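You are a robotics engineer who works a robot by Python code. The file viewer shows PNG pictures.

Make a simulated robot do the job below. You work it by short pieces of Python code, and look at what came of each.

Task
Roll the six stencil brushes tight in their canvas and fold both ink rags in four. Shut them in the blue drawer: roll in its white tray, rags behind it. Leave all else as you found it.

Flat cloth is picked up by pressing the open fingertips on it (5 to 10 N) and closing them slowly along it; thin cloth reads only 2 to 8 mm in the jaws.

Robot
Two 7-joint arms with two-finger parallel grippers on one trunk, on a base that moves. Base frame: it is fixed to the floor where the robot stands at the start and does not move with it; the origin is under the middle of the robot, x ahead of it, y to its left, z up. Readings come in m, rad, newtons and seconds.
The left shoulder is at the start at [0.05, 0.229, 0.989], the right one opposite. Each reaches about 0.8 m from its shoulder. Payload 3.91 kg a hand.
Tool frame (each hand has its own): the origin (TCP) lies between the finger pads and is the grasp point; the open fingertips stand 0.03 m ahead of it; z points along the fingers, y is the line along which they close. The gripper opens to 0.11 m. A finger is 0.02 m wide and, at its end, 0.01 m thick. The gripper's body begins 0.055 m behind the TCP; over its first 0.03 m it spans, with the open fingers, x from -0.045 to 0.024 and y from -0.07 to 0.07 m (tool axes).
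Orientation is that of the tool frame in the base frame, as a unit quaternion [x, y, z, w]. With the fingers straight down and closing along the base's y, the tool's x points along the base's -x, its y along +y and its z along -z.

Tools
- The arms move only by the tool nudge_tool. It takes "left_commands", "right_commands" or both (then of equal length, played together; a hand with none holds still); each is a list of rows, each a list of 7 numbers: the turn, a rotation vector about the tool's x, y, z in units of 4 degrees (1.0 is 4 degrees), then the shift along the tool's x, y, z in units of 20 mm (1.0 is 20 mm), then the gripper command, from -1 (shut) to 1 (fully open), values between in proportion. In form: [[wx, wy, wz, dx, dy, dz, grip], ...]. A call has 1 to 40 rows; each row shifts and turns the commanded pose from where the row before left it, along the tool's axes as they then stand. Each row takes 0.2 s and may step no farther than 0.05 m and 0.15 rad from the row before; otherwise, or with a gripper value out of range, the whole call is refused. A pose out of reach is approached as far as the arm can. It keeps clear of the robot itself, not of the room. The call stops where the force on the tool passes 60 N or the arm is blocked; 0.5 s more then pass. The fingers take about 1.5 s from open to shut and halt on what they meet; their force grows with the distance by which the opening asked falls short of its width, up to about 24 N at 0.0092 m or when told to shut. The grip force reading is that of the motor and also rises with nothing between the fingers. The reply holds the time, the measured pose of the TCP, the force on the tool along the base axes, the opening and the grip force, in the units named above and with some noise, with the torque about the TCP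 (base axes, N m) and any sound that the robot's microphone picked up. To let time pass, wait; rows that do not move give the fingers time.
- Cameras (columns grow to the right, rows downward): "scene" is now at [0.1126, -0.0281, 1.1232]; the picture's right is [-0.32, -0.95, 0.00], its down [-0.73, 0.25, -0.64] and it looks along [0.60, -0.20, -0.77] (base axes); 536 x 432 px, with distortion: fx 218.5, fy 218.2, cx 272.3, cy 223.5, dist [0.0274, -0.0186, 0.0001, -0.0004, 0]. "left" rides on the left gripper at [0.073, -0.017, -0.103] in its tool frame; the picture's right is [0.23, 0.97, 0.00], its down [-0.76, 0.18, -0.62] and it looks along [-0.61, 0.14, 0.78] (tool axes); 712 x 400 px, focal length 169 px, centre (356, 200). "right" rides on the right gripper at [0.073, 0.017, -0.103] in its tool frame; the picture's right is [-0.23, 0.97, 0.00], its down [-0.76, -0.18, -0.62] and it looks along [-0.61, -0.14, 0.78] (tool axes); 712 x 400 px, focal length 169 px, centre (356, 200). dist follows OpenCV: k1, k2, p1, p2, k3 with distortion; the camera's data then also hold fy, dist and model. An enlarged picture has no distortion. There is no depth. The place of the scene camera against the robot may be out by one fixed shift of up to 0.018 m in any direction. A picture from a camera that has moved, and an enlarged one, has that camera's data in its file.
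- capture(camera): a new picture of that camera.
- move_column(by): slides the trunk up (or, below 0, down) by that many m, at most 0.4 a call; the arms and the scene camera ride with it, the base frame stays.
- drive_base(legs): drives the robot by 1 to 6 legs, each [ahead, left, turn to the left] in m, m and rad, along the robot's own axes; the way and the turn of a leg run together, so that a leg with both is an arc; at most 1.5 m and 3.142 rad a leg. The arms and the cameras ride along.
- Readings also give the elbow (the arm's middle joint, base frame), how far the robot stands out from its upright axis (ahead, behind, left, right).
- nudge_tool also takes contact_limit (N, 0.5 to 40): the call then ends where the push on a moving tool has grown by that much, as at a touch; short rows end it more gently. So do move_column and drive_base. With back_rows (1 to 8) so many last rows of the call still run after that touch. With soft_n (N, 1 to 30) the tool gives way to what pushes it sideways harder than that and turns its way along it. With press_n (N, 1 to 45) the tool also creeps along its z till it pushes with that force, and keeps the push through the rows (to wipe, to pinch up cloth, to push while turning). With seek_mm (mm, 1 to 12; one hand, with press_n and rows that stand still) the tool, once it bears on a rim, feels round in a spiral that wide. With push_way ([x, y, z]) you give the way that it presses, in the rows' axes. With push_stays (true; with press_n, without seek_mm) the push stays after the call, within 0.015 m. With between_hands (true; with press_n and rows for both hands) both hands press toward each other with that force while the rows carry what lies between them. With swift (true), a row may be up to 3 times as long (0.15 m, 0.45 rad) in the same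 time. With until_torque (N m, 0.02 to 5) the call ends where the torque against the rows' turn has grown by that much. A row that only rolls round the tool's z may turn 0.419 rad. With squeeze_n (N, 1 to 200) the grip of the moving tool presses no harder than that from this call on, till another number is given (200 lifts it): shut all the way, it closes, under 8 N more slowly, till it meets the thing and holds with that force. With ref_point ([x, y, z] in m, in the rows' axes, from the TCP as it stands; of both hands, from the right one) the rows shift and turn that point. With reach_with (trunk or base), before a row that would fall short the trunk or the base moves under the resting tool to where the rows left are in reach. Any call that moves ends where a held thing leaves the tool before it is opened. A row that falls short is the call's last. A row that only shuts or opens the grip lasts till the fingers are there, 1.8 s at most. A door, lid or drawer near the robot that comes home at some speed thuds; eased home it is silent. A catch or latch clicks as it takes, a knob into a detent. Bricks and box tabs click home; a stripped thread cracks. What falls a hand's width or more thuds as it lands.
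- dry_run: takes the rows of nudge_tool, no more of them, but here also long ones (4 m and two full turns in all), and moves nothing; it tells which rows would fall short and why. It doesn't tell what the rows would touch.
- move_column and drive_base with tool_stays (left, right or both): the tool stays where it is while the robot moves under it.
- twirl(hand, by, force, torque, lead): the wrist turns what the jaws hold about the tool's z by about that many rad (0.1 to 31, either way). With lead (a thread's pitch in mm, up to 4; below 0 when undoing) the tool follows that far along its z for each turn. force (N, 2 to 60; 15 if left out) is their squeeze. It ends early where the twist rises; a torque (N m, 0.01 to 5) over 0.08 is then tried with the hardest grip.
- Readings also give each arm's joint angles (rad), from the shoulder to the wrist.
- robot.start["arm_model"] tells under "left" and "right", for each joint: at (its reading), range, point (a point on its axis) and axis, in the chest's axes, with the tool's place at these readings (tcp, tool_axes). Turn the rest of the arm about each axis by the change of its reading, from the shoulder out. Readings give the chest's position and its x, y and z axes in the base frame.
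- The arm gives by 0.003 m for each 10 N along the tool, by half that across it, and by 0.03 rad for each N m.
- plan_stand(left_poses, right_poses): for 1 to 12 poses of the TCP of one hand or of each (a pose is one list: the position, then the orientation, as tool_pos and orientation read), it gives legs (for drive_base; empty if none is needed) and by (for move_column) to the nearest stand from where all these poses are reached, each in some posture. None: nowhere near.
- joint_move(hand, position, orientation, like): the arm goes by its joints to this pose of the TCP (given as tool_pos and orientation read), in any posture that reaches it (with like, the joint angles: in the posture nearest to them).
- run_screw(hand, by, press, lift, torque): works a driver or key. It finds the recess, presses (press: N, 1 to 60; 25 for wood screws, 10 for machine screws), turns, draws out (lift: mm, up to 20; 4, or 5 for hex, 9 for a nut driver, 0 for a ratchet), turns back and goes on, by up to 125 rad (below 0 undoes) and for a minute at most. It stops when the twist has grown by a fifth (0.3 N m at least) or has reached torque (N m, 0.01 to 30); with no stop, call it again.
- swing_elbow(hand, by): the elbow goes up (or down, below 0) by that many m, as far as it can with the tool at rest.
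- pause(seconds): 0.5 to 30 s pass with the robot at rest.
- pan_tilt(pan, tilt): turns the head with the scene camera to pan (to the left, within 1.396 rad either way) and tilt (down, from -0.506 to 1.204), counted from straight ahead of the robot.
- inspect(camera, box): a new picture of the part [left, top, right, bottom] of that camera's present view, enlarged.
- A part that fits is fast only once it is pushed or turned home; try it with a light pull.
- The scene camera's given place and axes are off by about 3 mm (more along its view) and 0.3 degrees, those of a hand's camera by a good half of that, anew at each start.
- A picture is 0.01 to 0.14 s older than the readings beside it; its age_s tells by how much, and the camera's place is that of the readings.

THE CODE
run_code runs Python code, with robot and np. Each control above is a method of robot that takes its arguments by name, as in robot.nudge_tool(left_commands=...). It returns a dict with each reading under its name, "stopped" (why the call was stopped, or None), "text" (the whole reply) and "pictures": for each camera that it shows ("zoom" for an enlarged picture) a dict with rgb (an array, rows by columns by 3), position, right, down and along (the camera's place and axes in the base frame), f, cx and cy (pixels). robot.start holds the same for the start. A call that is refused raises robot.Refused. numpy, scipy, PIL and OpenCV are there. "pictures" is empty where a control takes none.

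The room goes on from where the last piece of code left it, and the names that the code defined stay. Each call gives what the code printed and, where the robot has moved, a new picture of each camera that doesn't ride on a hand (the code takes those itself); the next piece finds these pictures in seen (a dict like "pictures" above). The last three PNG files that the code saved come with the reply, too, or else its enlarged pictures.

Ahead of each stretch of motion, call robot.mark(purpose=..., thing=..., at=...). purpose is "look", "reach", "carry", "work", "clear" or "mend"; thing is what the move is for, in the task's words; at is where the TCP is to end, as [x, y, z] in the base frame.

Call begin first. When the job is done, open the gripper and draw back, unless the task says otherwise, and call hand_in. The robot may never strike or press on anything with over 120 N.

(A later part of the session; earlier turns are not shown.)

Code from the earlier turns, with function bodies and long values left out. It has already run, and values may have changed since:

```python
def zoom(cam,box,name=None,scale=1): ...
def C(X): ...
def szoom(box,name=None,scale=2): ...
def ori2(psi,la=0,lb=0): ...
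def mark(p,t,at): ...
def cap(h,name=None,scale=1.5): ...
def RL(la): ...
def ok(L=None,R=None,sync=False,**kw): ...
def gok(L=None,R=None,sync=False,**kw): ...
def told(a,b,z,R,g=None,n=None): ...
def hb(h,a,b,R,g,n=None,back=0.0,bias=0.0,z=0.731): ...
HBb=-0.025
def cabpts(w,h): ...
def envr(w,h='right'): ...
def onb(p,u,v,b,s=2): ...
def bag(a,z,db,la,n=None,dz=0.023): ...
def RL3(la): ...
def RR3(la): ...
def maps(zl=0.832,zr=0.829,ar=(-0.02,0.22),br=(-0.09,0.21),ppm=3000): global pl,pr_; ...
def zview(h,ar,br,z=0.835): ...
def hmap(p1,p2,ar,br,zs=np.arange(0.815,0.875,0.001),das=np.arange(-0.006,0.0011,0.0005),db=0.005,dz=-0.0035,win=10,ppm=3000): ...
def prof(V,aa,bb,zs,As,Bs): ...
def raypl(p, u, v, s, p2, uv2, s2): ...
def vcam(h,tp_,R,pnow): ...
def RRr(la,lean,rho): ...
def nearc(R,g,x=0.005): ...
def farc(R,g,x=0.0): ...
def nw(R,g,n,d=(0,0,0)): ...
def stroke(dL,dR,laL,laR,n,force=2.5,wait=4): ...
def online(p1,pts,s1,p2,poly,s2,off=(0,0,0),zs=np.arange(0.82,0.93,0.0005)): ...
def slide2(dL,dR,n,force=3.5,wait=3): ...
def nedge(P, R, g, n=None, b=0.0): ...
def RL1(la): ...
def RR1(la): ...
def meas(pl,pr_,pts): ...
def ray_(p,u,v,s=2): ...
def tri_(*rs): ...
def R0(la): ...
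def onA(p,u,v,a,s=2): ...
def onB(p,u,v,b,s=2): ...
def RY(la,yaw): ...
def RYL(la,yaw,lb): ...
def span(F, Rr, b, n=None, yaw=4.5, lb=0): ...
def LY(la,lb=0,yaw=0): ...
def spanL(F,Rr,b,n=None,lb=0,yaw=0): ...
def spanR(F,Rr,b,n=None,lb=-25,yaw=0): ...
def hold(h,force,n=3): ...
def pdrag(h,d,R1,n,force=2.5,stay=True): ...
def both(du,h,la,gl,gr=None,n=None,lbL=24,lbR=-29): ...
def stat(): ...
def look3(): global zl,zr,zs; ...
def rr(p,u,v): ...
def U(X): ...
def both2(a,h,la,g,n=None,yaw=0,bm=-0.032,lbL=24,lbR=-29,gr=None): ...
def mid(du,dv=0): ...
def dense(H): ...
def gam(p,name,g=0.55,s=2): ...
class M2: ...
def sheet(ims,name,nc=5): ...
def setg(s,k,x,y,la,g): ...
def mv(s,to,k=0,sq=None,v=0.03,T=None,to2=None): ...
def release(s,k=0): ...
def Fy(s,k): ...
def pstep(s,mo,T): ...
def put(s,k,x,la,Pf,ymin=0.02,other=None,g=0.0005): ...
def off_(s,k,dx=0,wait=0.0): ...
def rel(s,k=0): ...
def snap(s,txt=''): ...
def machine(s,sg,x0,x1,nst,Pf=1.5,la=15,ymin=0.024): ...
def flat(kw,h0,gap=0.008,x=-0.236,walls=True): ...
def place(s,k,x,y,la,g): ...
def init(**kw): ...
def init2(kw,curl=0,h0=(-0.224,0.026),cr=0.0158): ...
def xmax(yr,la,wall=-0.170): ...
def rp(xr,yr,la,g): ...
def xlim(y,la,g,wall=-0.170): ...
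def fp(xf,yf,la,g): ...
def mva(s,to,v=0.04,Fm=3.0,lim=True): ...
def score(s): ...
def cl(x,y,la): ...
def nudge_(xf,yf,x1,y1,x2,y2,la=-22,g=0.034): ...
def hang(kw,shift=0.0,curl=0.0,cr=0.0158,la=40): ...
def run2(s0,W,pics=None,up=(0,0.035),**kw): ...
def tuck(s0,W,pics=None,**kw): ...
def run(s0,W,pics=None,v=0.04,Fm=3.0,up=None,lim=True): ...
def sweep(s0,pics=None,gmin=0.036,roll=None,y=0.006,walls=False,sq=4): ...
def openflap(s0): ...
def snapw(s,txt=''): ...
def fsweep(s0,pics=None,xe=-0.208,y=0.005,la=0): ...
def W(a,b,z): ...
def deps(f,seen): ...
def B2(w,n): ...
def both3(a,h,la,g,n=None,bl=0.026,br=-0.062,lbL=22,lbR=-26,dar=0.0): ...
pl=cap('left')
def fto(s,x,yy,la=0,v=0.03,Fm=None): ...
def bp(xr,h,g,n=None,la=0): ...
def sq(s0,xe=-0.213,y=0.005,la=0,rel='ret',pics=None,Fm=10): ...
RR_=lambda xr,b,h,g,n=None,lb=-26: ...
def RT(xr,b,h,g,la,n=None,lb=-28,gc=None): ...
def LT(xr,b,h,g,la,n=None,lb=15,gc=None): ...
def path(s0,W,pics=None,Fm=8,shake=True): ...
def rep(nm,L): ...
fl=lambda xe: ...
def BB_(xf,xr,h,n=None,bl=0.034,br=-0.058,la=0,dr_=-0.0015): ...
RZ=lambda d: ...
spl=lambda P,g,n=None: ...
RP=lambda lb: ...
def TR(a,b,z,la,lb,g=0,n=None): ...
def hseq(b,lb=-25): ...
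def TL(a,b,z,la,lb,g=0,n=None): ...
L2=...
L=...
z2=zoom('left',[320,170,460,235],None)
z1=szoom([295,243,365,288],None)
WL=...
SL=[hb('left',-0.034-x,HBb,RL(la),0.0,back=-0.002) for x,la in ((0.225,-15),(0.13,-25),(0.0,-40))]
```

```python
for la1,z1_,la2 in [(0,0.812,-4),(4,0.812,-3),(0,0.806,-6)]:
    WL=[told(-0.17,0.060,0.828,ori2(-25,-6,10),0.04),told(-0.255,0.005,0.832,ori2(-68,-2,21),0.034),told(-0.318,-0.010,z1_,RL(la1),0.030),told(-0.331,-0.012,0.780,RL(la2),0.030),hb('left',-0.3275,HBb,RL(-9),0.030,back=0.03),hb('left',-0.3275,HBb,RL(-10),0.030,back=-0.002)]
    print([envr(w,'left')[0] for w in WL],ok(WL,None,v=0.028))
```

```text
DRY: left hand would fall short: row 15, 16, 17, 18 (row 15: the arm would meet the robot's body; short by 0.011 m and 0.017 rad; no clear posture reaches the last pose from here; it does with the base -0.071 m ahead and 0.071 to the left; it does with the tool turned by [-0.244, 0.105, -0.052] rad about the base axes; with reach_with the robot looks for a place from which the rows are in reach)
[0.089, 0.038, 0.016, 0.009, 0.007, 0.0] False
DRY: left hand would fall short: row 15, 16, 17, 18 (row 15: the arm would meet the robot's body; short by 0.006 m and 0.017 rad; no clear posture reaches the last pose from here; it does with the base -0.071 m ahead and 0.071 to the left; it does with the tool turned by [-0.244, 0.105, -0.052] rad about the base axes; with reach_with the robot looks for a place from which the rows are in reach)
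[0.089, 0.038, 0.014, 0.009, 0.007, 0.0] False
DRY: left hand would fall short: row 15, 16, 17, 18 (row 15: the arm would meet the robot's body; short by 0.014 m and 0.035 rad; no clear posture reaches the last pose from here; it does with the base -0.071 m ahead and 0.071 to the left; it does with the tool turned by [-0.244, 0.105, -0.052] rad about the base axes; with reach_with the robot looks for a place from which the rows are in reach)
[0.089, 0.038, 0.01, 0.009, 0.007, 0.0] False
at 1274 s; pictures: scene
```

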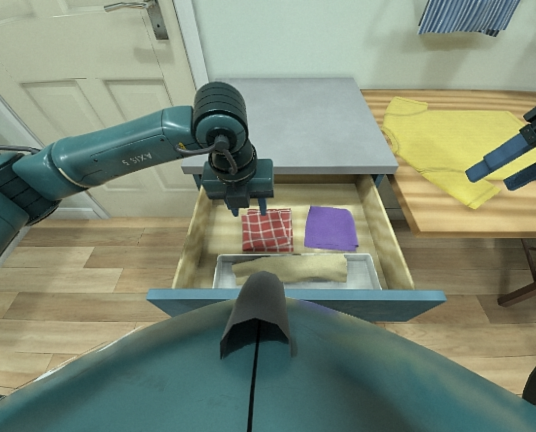

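```python
import io,contextlib
def okq(*a,**k):
    f=io.StringIO()
    with contextlib.redirect_stdout(f): r=ok(*a,**k)
    return r,f.getvalue()[:140]
for lb,b,laF,bk in [(25,-0.025,-10,-0.002),(25,-0.04,-6,0.003),(15,-0.025,-4,0.004),(10,0.0,-3,0.004),(15,0.0,-5,0.004),(32,-0.025,-10,0.0),(32,0.0,-10,0.0)]:
    Rl=lambda la: ori2(-90,la,lb)
    WL=[told(-0.17,0.060,0.828,ori2(-25,-8,8),0.04),told(-0.255,b+0.03,0.832,ori2(-68,-5,lb*0.85),0.034),told(-0.318,b+0.015,0.812,Rl(-2),0.030),told(-0.330,b+0.008,0.775,Rl(laF*0.6),0.030),hb('left',-0.3275,b,Rl(laF),0.030,back=bk)]
    print(lb,b,laF,bk,[envr(w,'left')[0] for w in WL],okq(WL,None,v=0.028))
```

```text
25 -0.025 -10 -0.002 [0.089, 0.037, 0.017, 0.008, 0.0] (False, "DRY: left hand would fall short: row 15, 16, 17, 18 (row 15: the arm would meet the robot's body; short by 0.012 m and 0.017 rad; no clear p")
25 -0.04 -6 0.003 [0.089, 0.037, 0.017, 0.008, 0.0] (False, "DRY: left hand would fall short: row 16, 18 (row 16: the arm would meet the robot's body; short by 0.026 m and 0.017 rad; another posture of")
15 -0.025 -4 0.004 [0.089, 0.038, 0.018, 0.008, 0.005] (True, '')
10 0.0 -3 0.004 [0.089, 0.037, 0.019, 0.008, 0.005] (True, '')
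15 0.0 -5 0.004 [0.089, 0.038, 0.018, 0.008, 0.005] (False, "DRY: left hand would fall short: row 16, 17, 18 (row 16: the arm would meet the robot's body; short by 0.008 m and 0.0 rad; the last pose is")
32 -0.025 -10 0.0 [0.089, 0.037, 0.016, 0.008, 0.0] (False, 'DRY: left hand would fall short: row 14, 15, 16 (row 14: joint 4 at its end (1 is at the shoulder); short by 0.006 m and 0.035 rad; no clear')
32 0.0 -10 0.0 [0.089, 0.037, 0.016, 0.008, 0.0] (False, 'DRY: left hand would fall short: row 13, 14, 15, 16 (row 13: joint 4 at its end (1 is at the shoulder); short by 0.012 m and 0.052 rad; no c')
at 1274 s; pictures: scene
```

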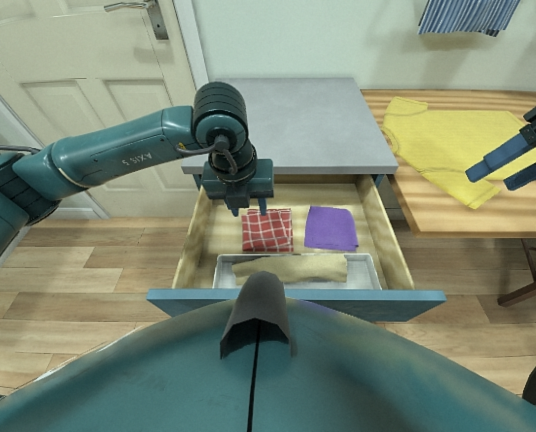

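```python
lbH,bH=13,-0.022
Rl=lambda la: ori2(-90,la,lbH)
WL=[told(-0.17,0.060,0.828,ori2(-25,-8,8),0.04),told(-0.255,bH+0.028,0.832,ori2(-68,-5,11),0.034),told(-0.318,bH+0.012,0.814,Rl(-2),0.030),told(-0.330,bH+0.006,0.778,Rl(-3),0.030)]
G_=[hb('left',-0.3275,bH,Rl(-4),0.030,back=0.002)]
SL=[hb('left',-0.034-x,bH,Rl(la),0.0,back=0.002) for x,la in ((0.225,-12),(0.13,-24),(0.0,-40))]
print([envr(w,'left') for w in G_+SL])
good=okq(WL+G_+SL,None,v=0.028);print(good)
if good[0]:
    mark('reach','handle of the blue drawer',G_[0][0])
    r=gok(WL,None,v=0.028)
    zl=zoom('left',[240,40,490,240],'l0.png',2)
```

```text
[[0.005, 0.022, 0.145, 0.172, 0.235, 0.262], [0.0, 0.0, 0.141, 0.166, 0.208, 0.204], [0.007, 0.003, 0.131, 0.162, 0.187, 0.127], [0.097, 0.089, 0.121, 0.156, 0.17, 0.023]]
(True, '')
DRY: left hand would fall short: row 16 (row 16: the arm would meet the robot's body; short by 0.005 m and 0.0 rad; the last pose is in reach with the trunk moved by 0.1 m; with reach_with the robot looks for a place from which the rows are in reach)
Traceback (most recent call last):
  File "code621", line 10, in <module>
    r=gok(WL,None,v=0.028)
  File "code50", line 7, in gok
    if not ok(L,R,sync,**kw): raise RuntimeError('out of reach')
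                              ^^^^^^^^^^^^^^^^^^^^^^^^^^^^^^^^^^
RuntimeError: out of reach
at 1274 s; pictures: scene
```

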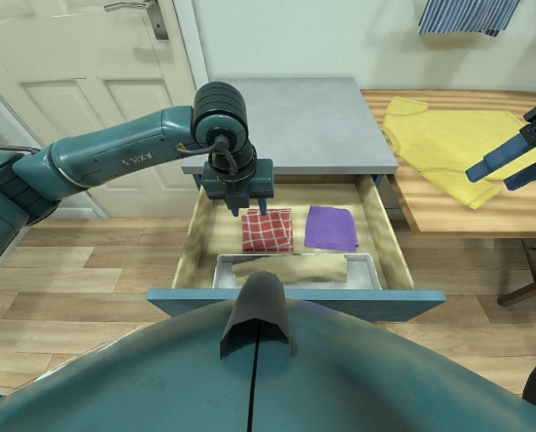

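```python
WL=[told(-0.17,0.060,0.828,ori2(-25,-8,8),0.04),told(-0.255,bH+0.028,0.832,ori2(-68,-4,11),0.034),told(-0.316,bH+0.010,0.816,Rl(0),0.030),told(-0.326,bH+0.004,0.800,Rl(0),0.030)]
print([envr(w,'left')[0] for w in WL])
mark('reach','handle of the blue drawer',G_[0][0])
r=gok(WL,None,v=0.028)
zl=zoom('left',[240,40,490,240],'l0.png',2)
pl=cap('left');gam(pl,'l1.png',0.8,2)
```

```text
[0.089, 0.038, 0.022, 0.007]
DRY: left hand would fall short: row 15 (row 15: the arm would meet the robot's body; short by 0.004 m and 0.0 rad; the last pose is in reach with the trunk moved by 0.05 m; with reach_with the robot looks for a place from which the rows are in reach)
Traceback (most recent call last):
  File "code622", line 4, in <module>
    r=gok(WL,None,v=0.028)
  File "code50", line 7, in gok
    if not ok(L,R,sync,**kw): raise RuntimeError('out of reach')
                              ^^^^^^^^^^^^^^^^^^^^^^^^^^^^^^^^^^
RuntimeError: out of reach
at 1274 s; pictures: scene
```

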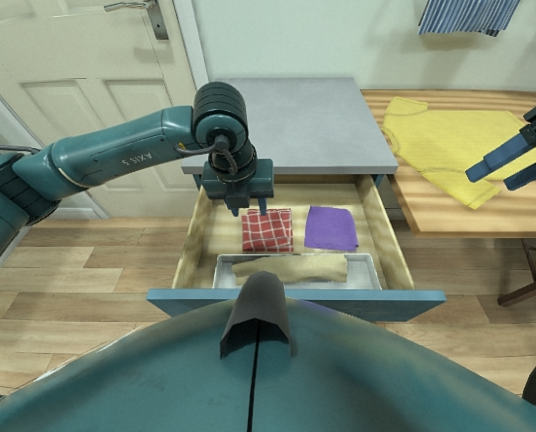

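```python
bD=0.0
WL=[TL(-0.18,0.055,0.828,-6,3,0.04),TL(-0.265,0.015,0.832,-3,0,0.04),TL(-0.307,bD,0.812,-3,0,0.04),TL(-0.311,bD,0.790,-5,0,0.04),TL(-0.309,bD,0.772,-7,0,0.04)]
SL=[TL(-0.27,bD,0.772,-10,0,0.04),TL(-0.15,bD,0.772,-20,0,0.04),TL(-0.03,bD,0.772,-28,0,0.04),TL(-0.004,bD,0.772,-28,0,0.04)]
for w in WL+SL: print(envr(w,'left'))
print(okq(WL,None,v=0.028),okq(WL+SL,None,v=0.028))
```

```text
[0.091, 0.09, 0.232, 0.127, 0.283, 0.153]
[0.039, 0.059, 0.194, 0.166, 0.262, 0.212]
[0.021, 0.046, 0.177, 0.177, 0.26, 0.238]
[0.009, 0.032, 0.173, 0.173, 0.256, 0.239]
[0.007, 0.024, 0.163, 0.163, 0.251, 0.236]
[0.0, 0.0, 0.16, 0.16, 0.232, 0.207]
[0.067, 0.072, 0.153, 0.153, 0.203, 0.129]
[0.161, 0.159, 0.149, 0.149, 0.197, 0.028]
[0.184, 0.182, 0.149, 0.149, 0.197, 0.006]
(True, '') (True, '')
at 1274 s; pictures: scene
```

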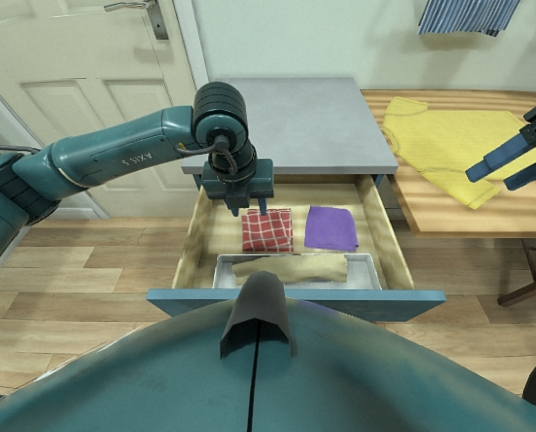

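```python
mark('reach','front of the blue drawer',WL[-1][0])
r=gok(WL,None,v=0.028)
pl=cap('left');gam(pl,'l1.png',0.8,2)
zl=zoom('left',[230,20,490,200],'l0.png',2)
```

```text
rows 12 t=1276.4 stop None
  l tip [-0.3082 -0.0009  0.7726] err [ 0.8 -1.   0.6] 0.3deg F [ 0.2 -0.2  0.2] gap 0.0401 gf 0.0 q [ 1.52 -0.02 -1.62  2.24 -1.74  1.64  2.26]
   ["left joints allow a turn about the tool's z of: [2.269, -0.873]"]
at 1276 s; pictures: scene, l1.png, l0.png
```

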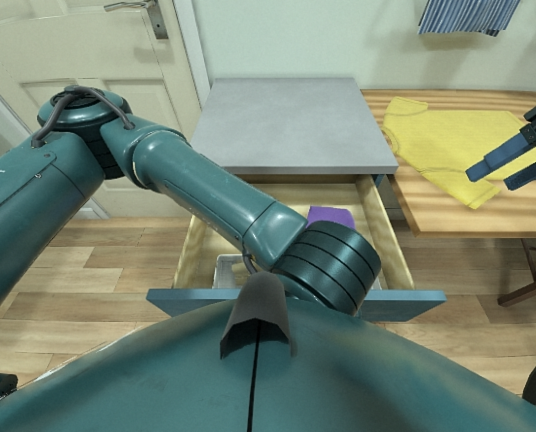

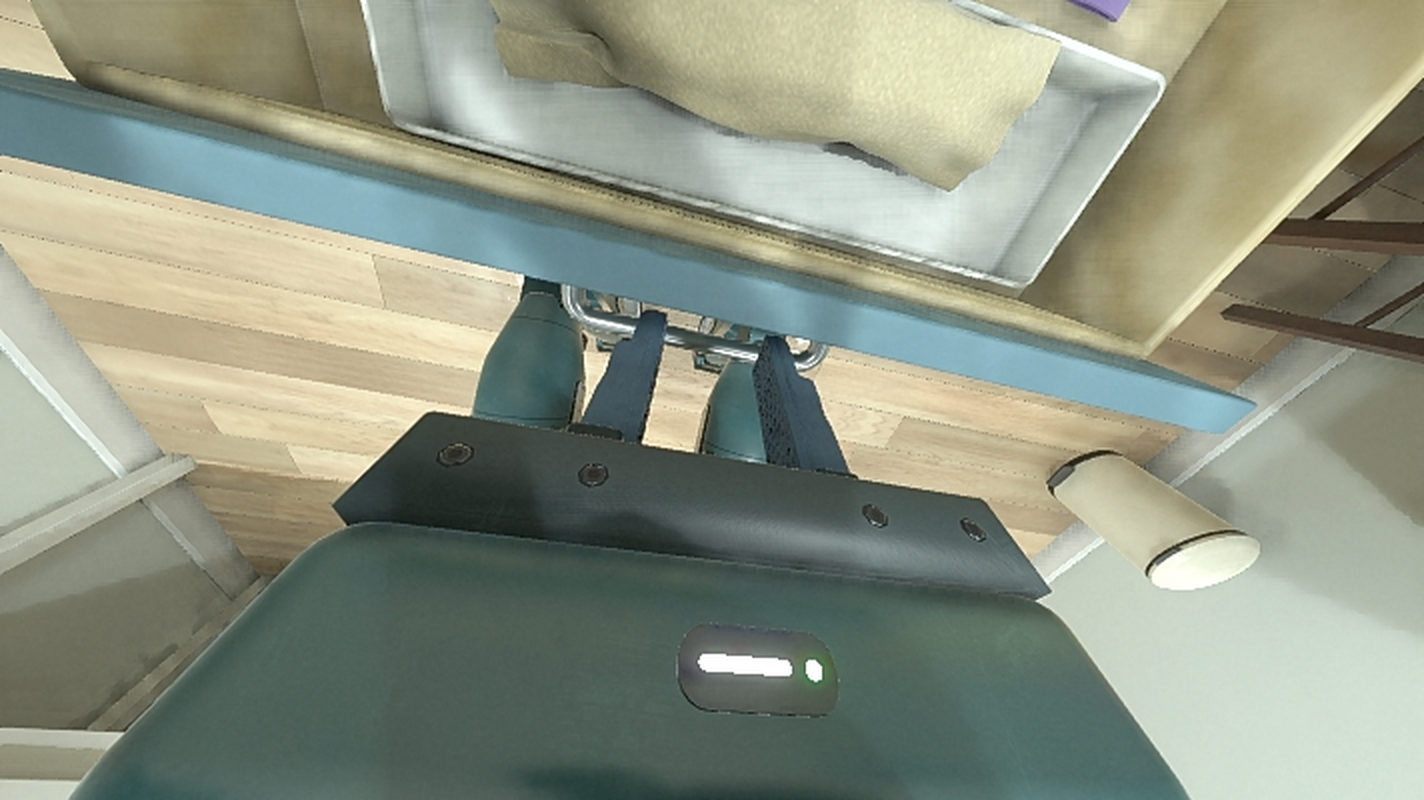

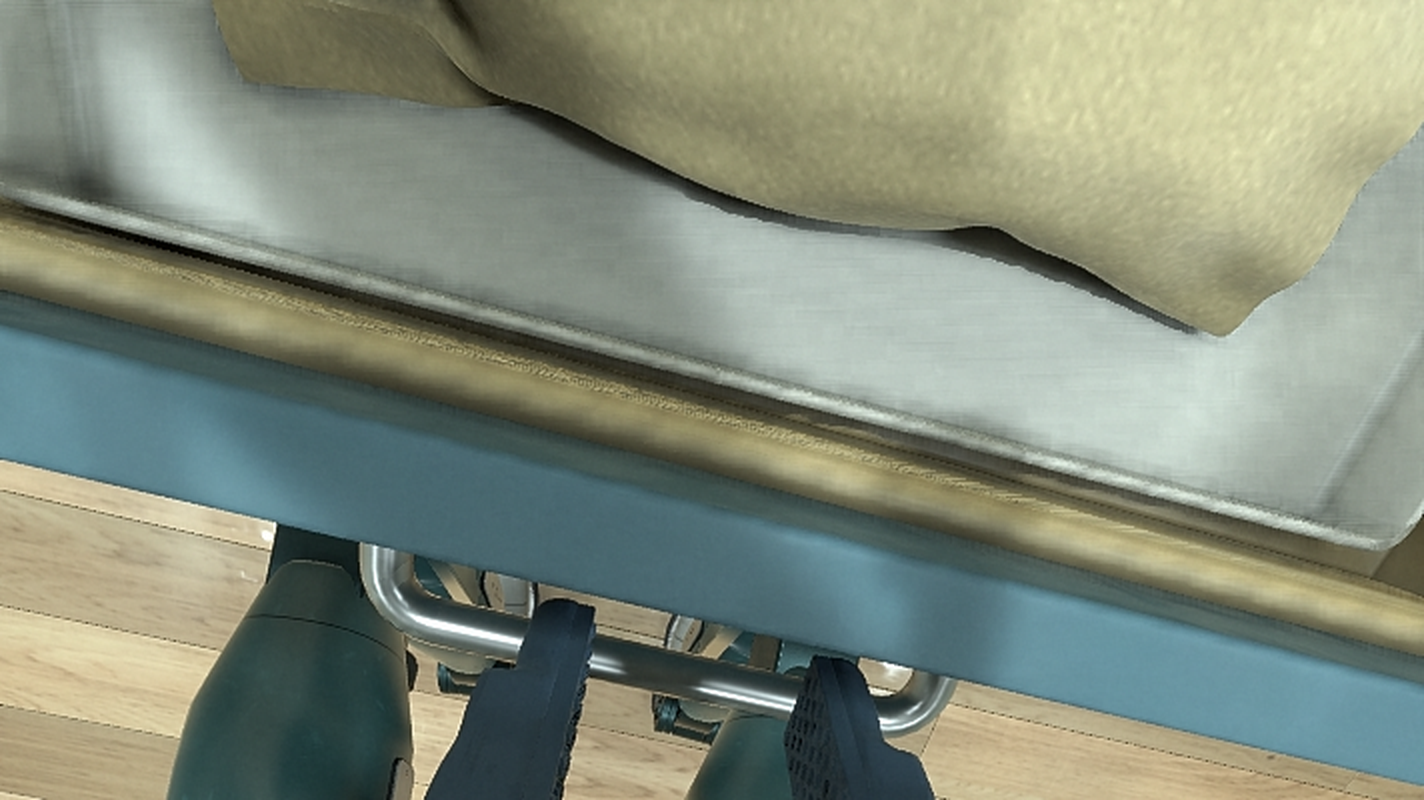

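```python
SL=[TL(-0.297,bD,0.772,-8,0,0.04,3),TL(-0.27,bD,0.772,-10,0,0.04,3),TL(-0.15,bD,0.772,-20,0,0.04),TL(-0.05,bD,0.772,-28,0,0.04),TL(-0.028,bD,0.772,-28,0,0.04,3)]
mark('work','blue drawer',TL(-0.007,bD,0.772,-28,0)[0])
r=gok(SL,None,v=0.014,sm=1.4)
pl=cap('left');gam(pl,'l1.png',0.8,2)
```

```text
rows 26 t=1281.9 stop None
  l tip [-0.0293 -0.0008  0.7724] err [-1.2 -0.6  0.4] 0.4deg F [-3.1 -0.5 -0.6] gap 0.0401 gf 0.0 q [ 1.6   0.15 -1.75  1.7  -2.06  1.4   1.62]
   ["left joints allow a turn about the tool's z of: [4.712, -1.92]"]
at 1282 s; pictures: scene, l1.png
```

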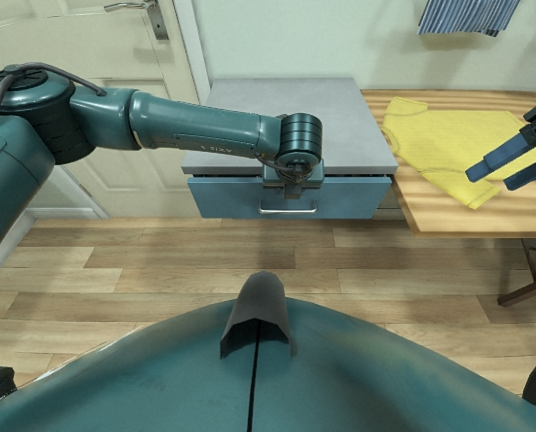

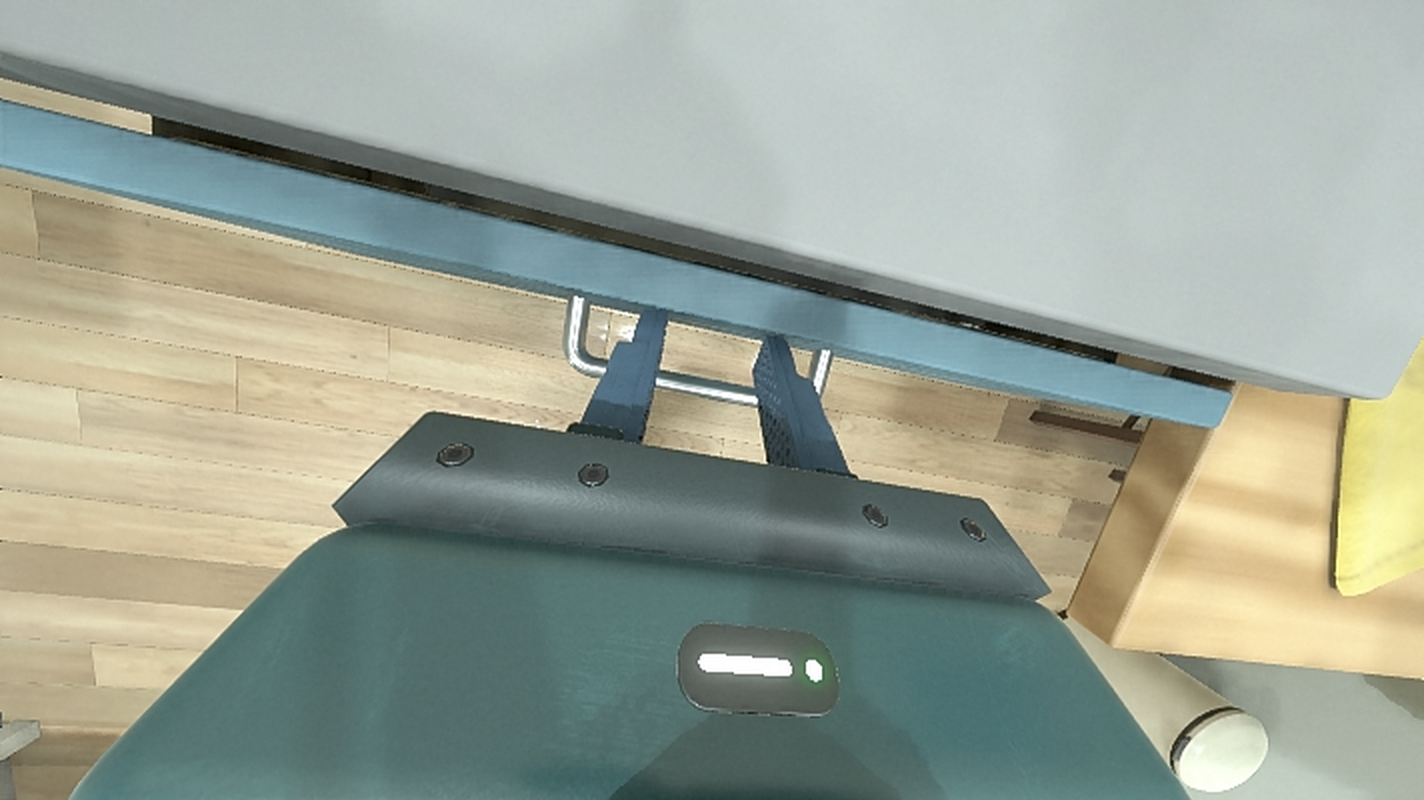

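```python
w=TL(0.003,bD,0.772,-29,0,0.04,13)
print(envr(w,'left'))
r=gok([w],None,sm=0.5,contact_limit=5)
print(r['text'][-400:])
pl=cap('left');gam(pl,'l1.png',0.8,2)
```

```text
[0.188, 0.186, 0.149, 0.149, 0.196, 0.001]
rows 14 t=1284.6 stop stopped in row 11 (left hand): the force on the tool changed by as much as was asked; the commanded pose now lies on the row's line, as far along as the tool got
  l tip [-0.0081 -0.0001  0.7719] err [-11.   0.  -0.] 0.3deg F [-1.5 -0.5 -0.2] gap 0.0401 gf 0.1 q [ 1.6   0.14 -1.75  1.63 -2.07  1.37  1.58]
   ["left joints allow a turn about the tool's z of: [4.712, -1.92]", 'heard: thud', "stopped in row 11 (left hand): the force on the tool changed by as much as was asked; the commanded pose now lies on the row's line, as far along as the tool got"]
ding: [-0.0188, 0.0854, -0.406]
stands out: [0.53, 0.3, 0.31, 0.6]
chest position: [-0.0193, 0.0873, 1.0125]
chest axes: [[0.9183, -0.3959, 0.0002], [0.3959, 0.9183, 0.0], [-0.0002, 0.0001, 1.0]]
head pan, tilt: [-0.002, 0.93]
heard: thud
stopped in row 11 (left hand): the force on the tool changed by as much as was asked; the commanded pose now lies on the row's line, as far along as the tool got
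at 1285 s; pictures: scene, l1.png
```

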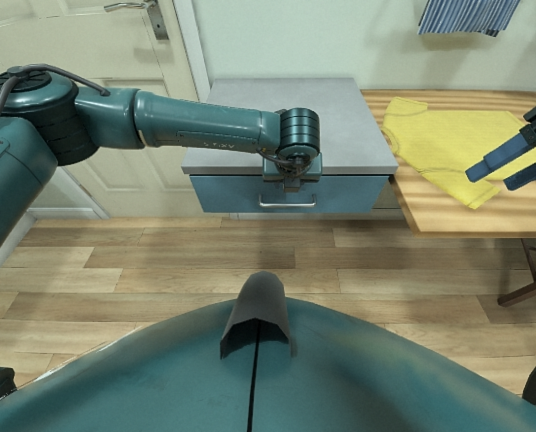

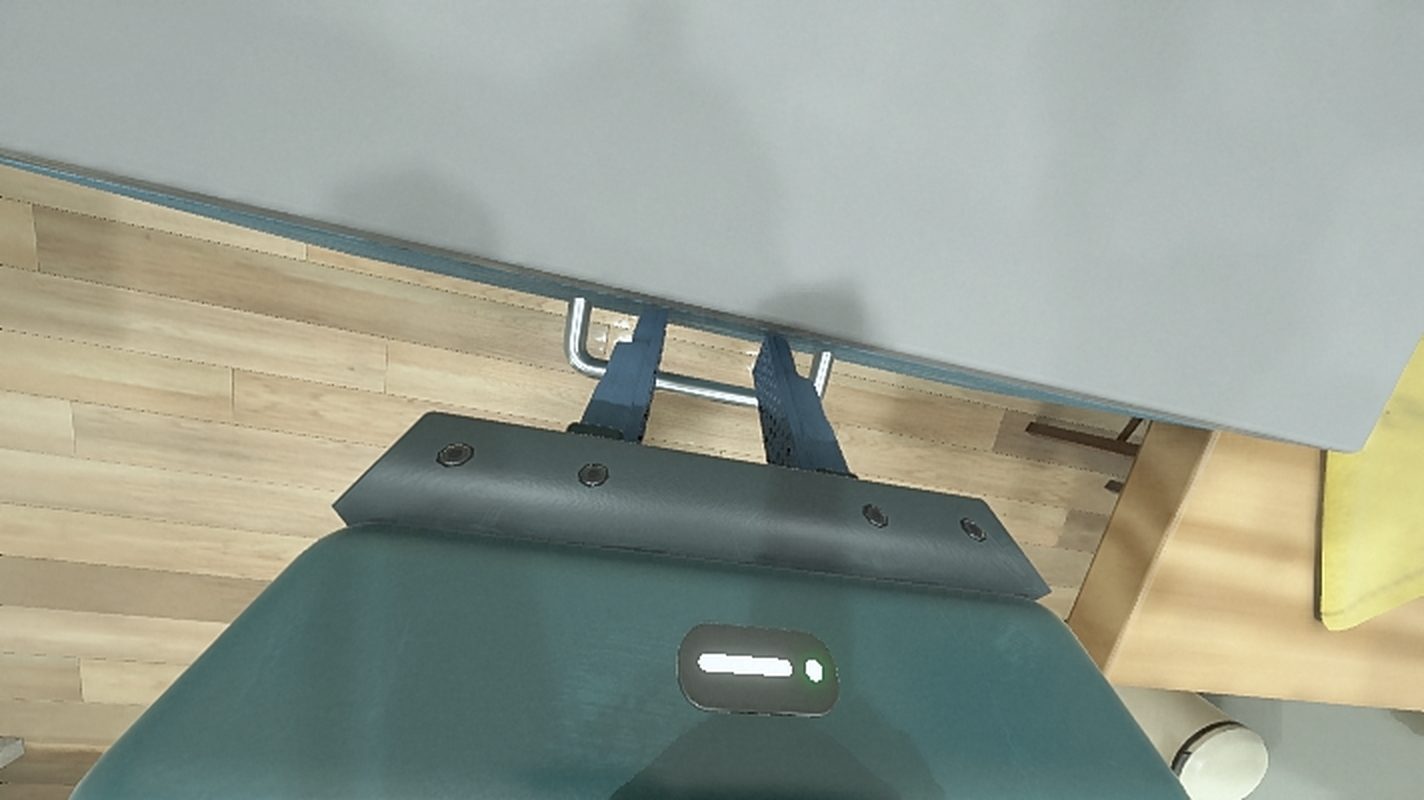

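```python
L=[TL(-0.035,bD,0.785,-27,0,0.045,2),TL(-0.10,0.07,0.85,-20,5,0.07),TL(-0.15,0.21,0.90,-12,12,0.085)]
mark('clear','blue drawer',L[-1][0])
r=gok(L,None,v=0.03)
zs=szoom([170,130,410,240],'s0.png')
zt=szoom([150,60,536,260],'s1.png')
from PIL import Image
Image.fromarray(robot.start['pictures']['scene']['rgb']).resize((1072,864),Image.LANCZOS).save('start.png')
stat()
```

```text
rows 13 t=1287.6 stop None
  l tip [-0.15    0.2102  0.9   ] err [-0.1  0.2 -0. ] 0.1deg F [ 0.1 -0.3 -0.1] gap 0.0844 gf 0.0 q [ 1.74  1.05 -1.38  2.28 -1.41  1.5   1.23]
   ["left joints allow a turn about the tool's z of: [4.189, -1.745]"]
left [-0.15    0.2102  0.9   ] gap 0.0844 cmd 0.0850 gf 0.0 [ 0.1 -0.3 -0.1]
right [-0.1505 -0.2895  0.9099] gap 0.0683 cmd 0.0700 gf 0.1 [-1.2 -0.3  0.6]
at 1288 s; pictures: scene, s0.png, s1.png, start.png
```

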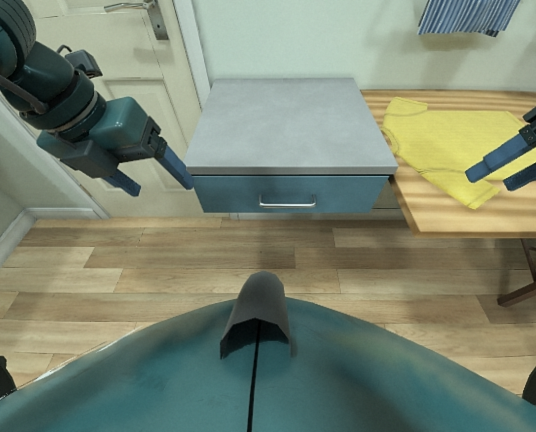

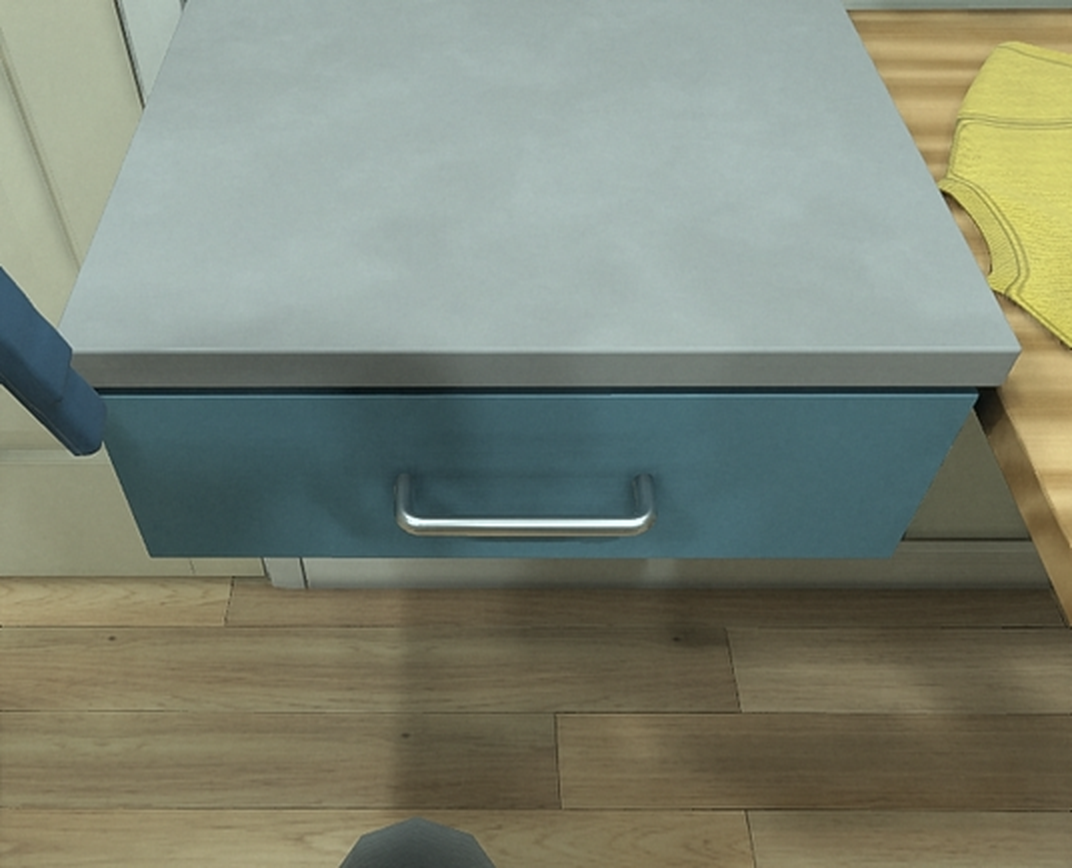

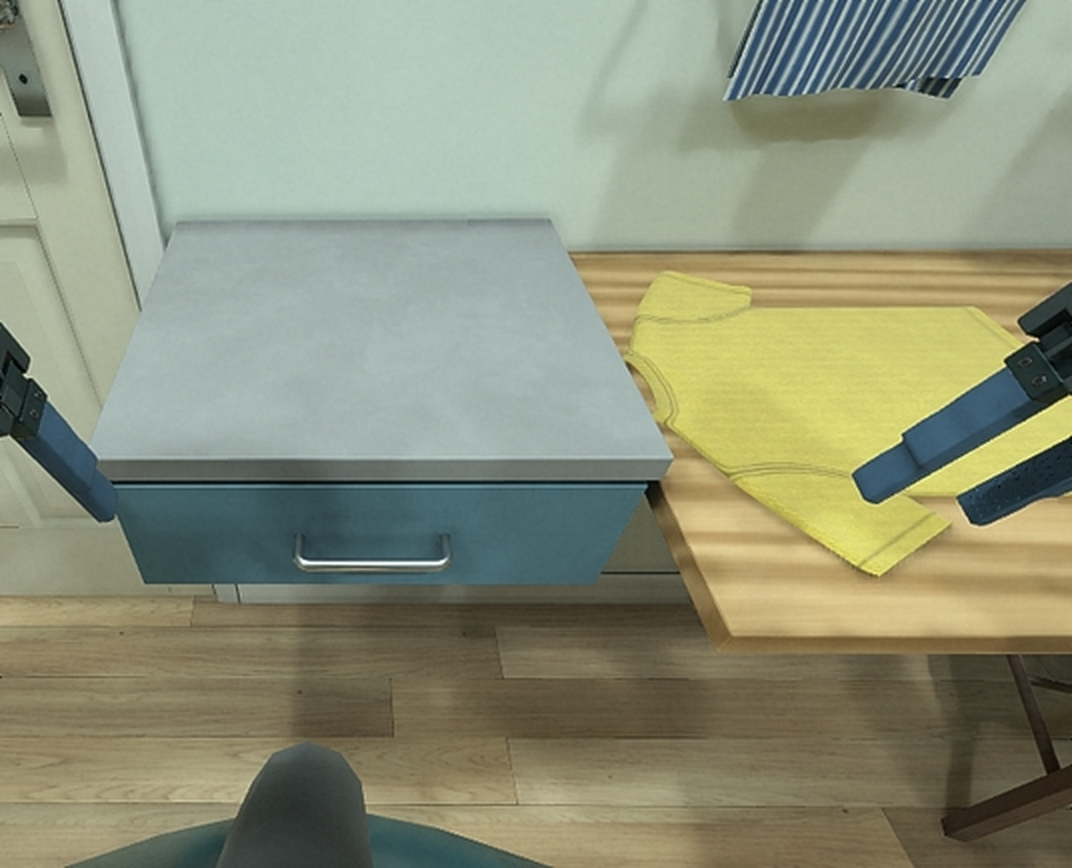

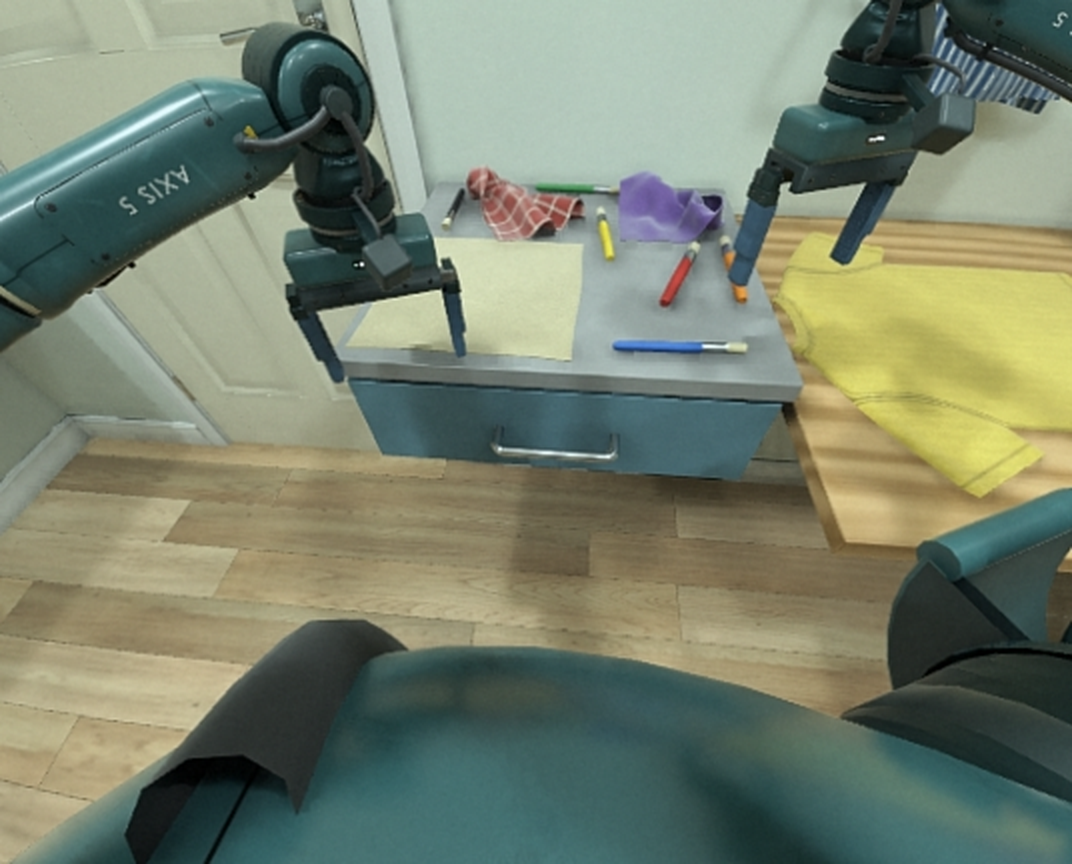

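Request:
hand_in()

```text
Handed in.
```

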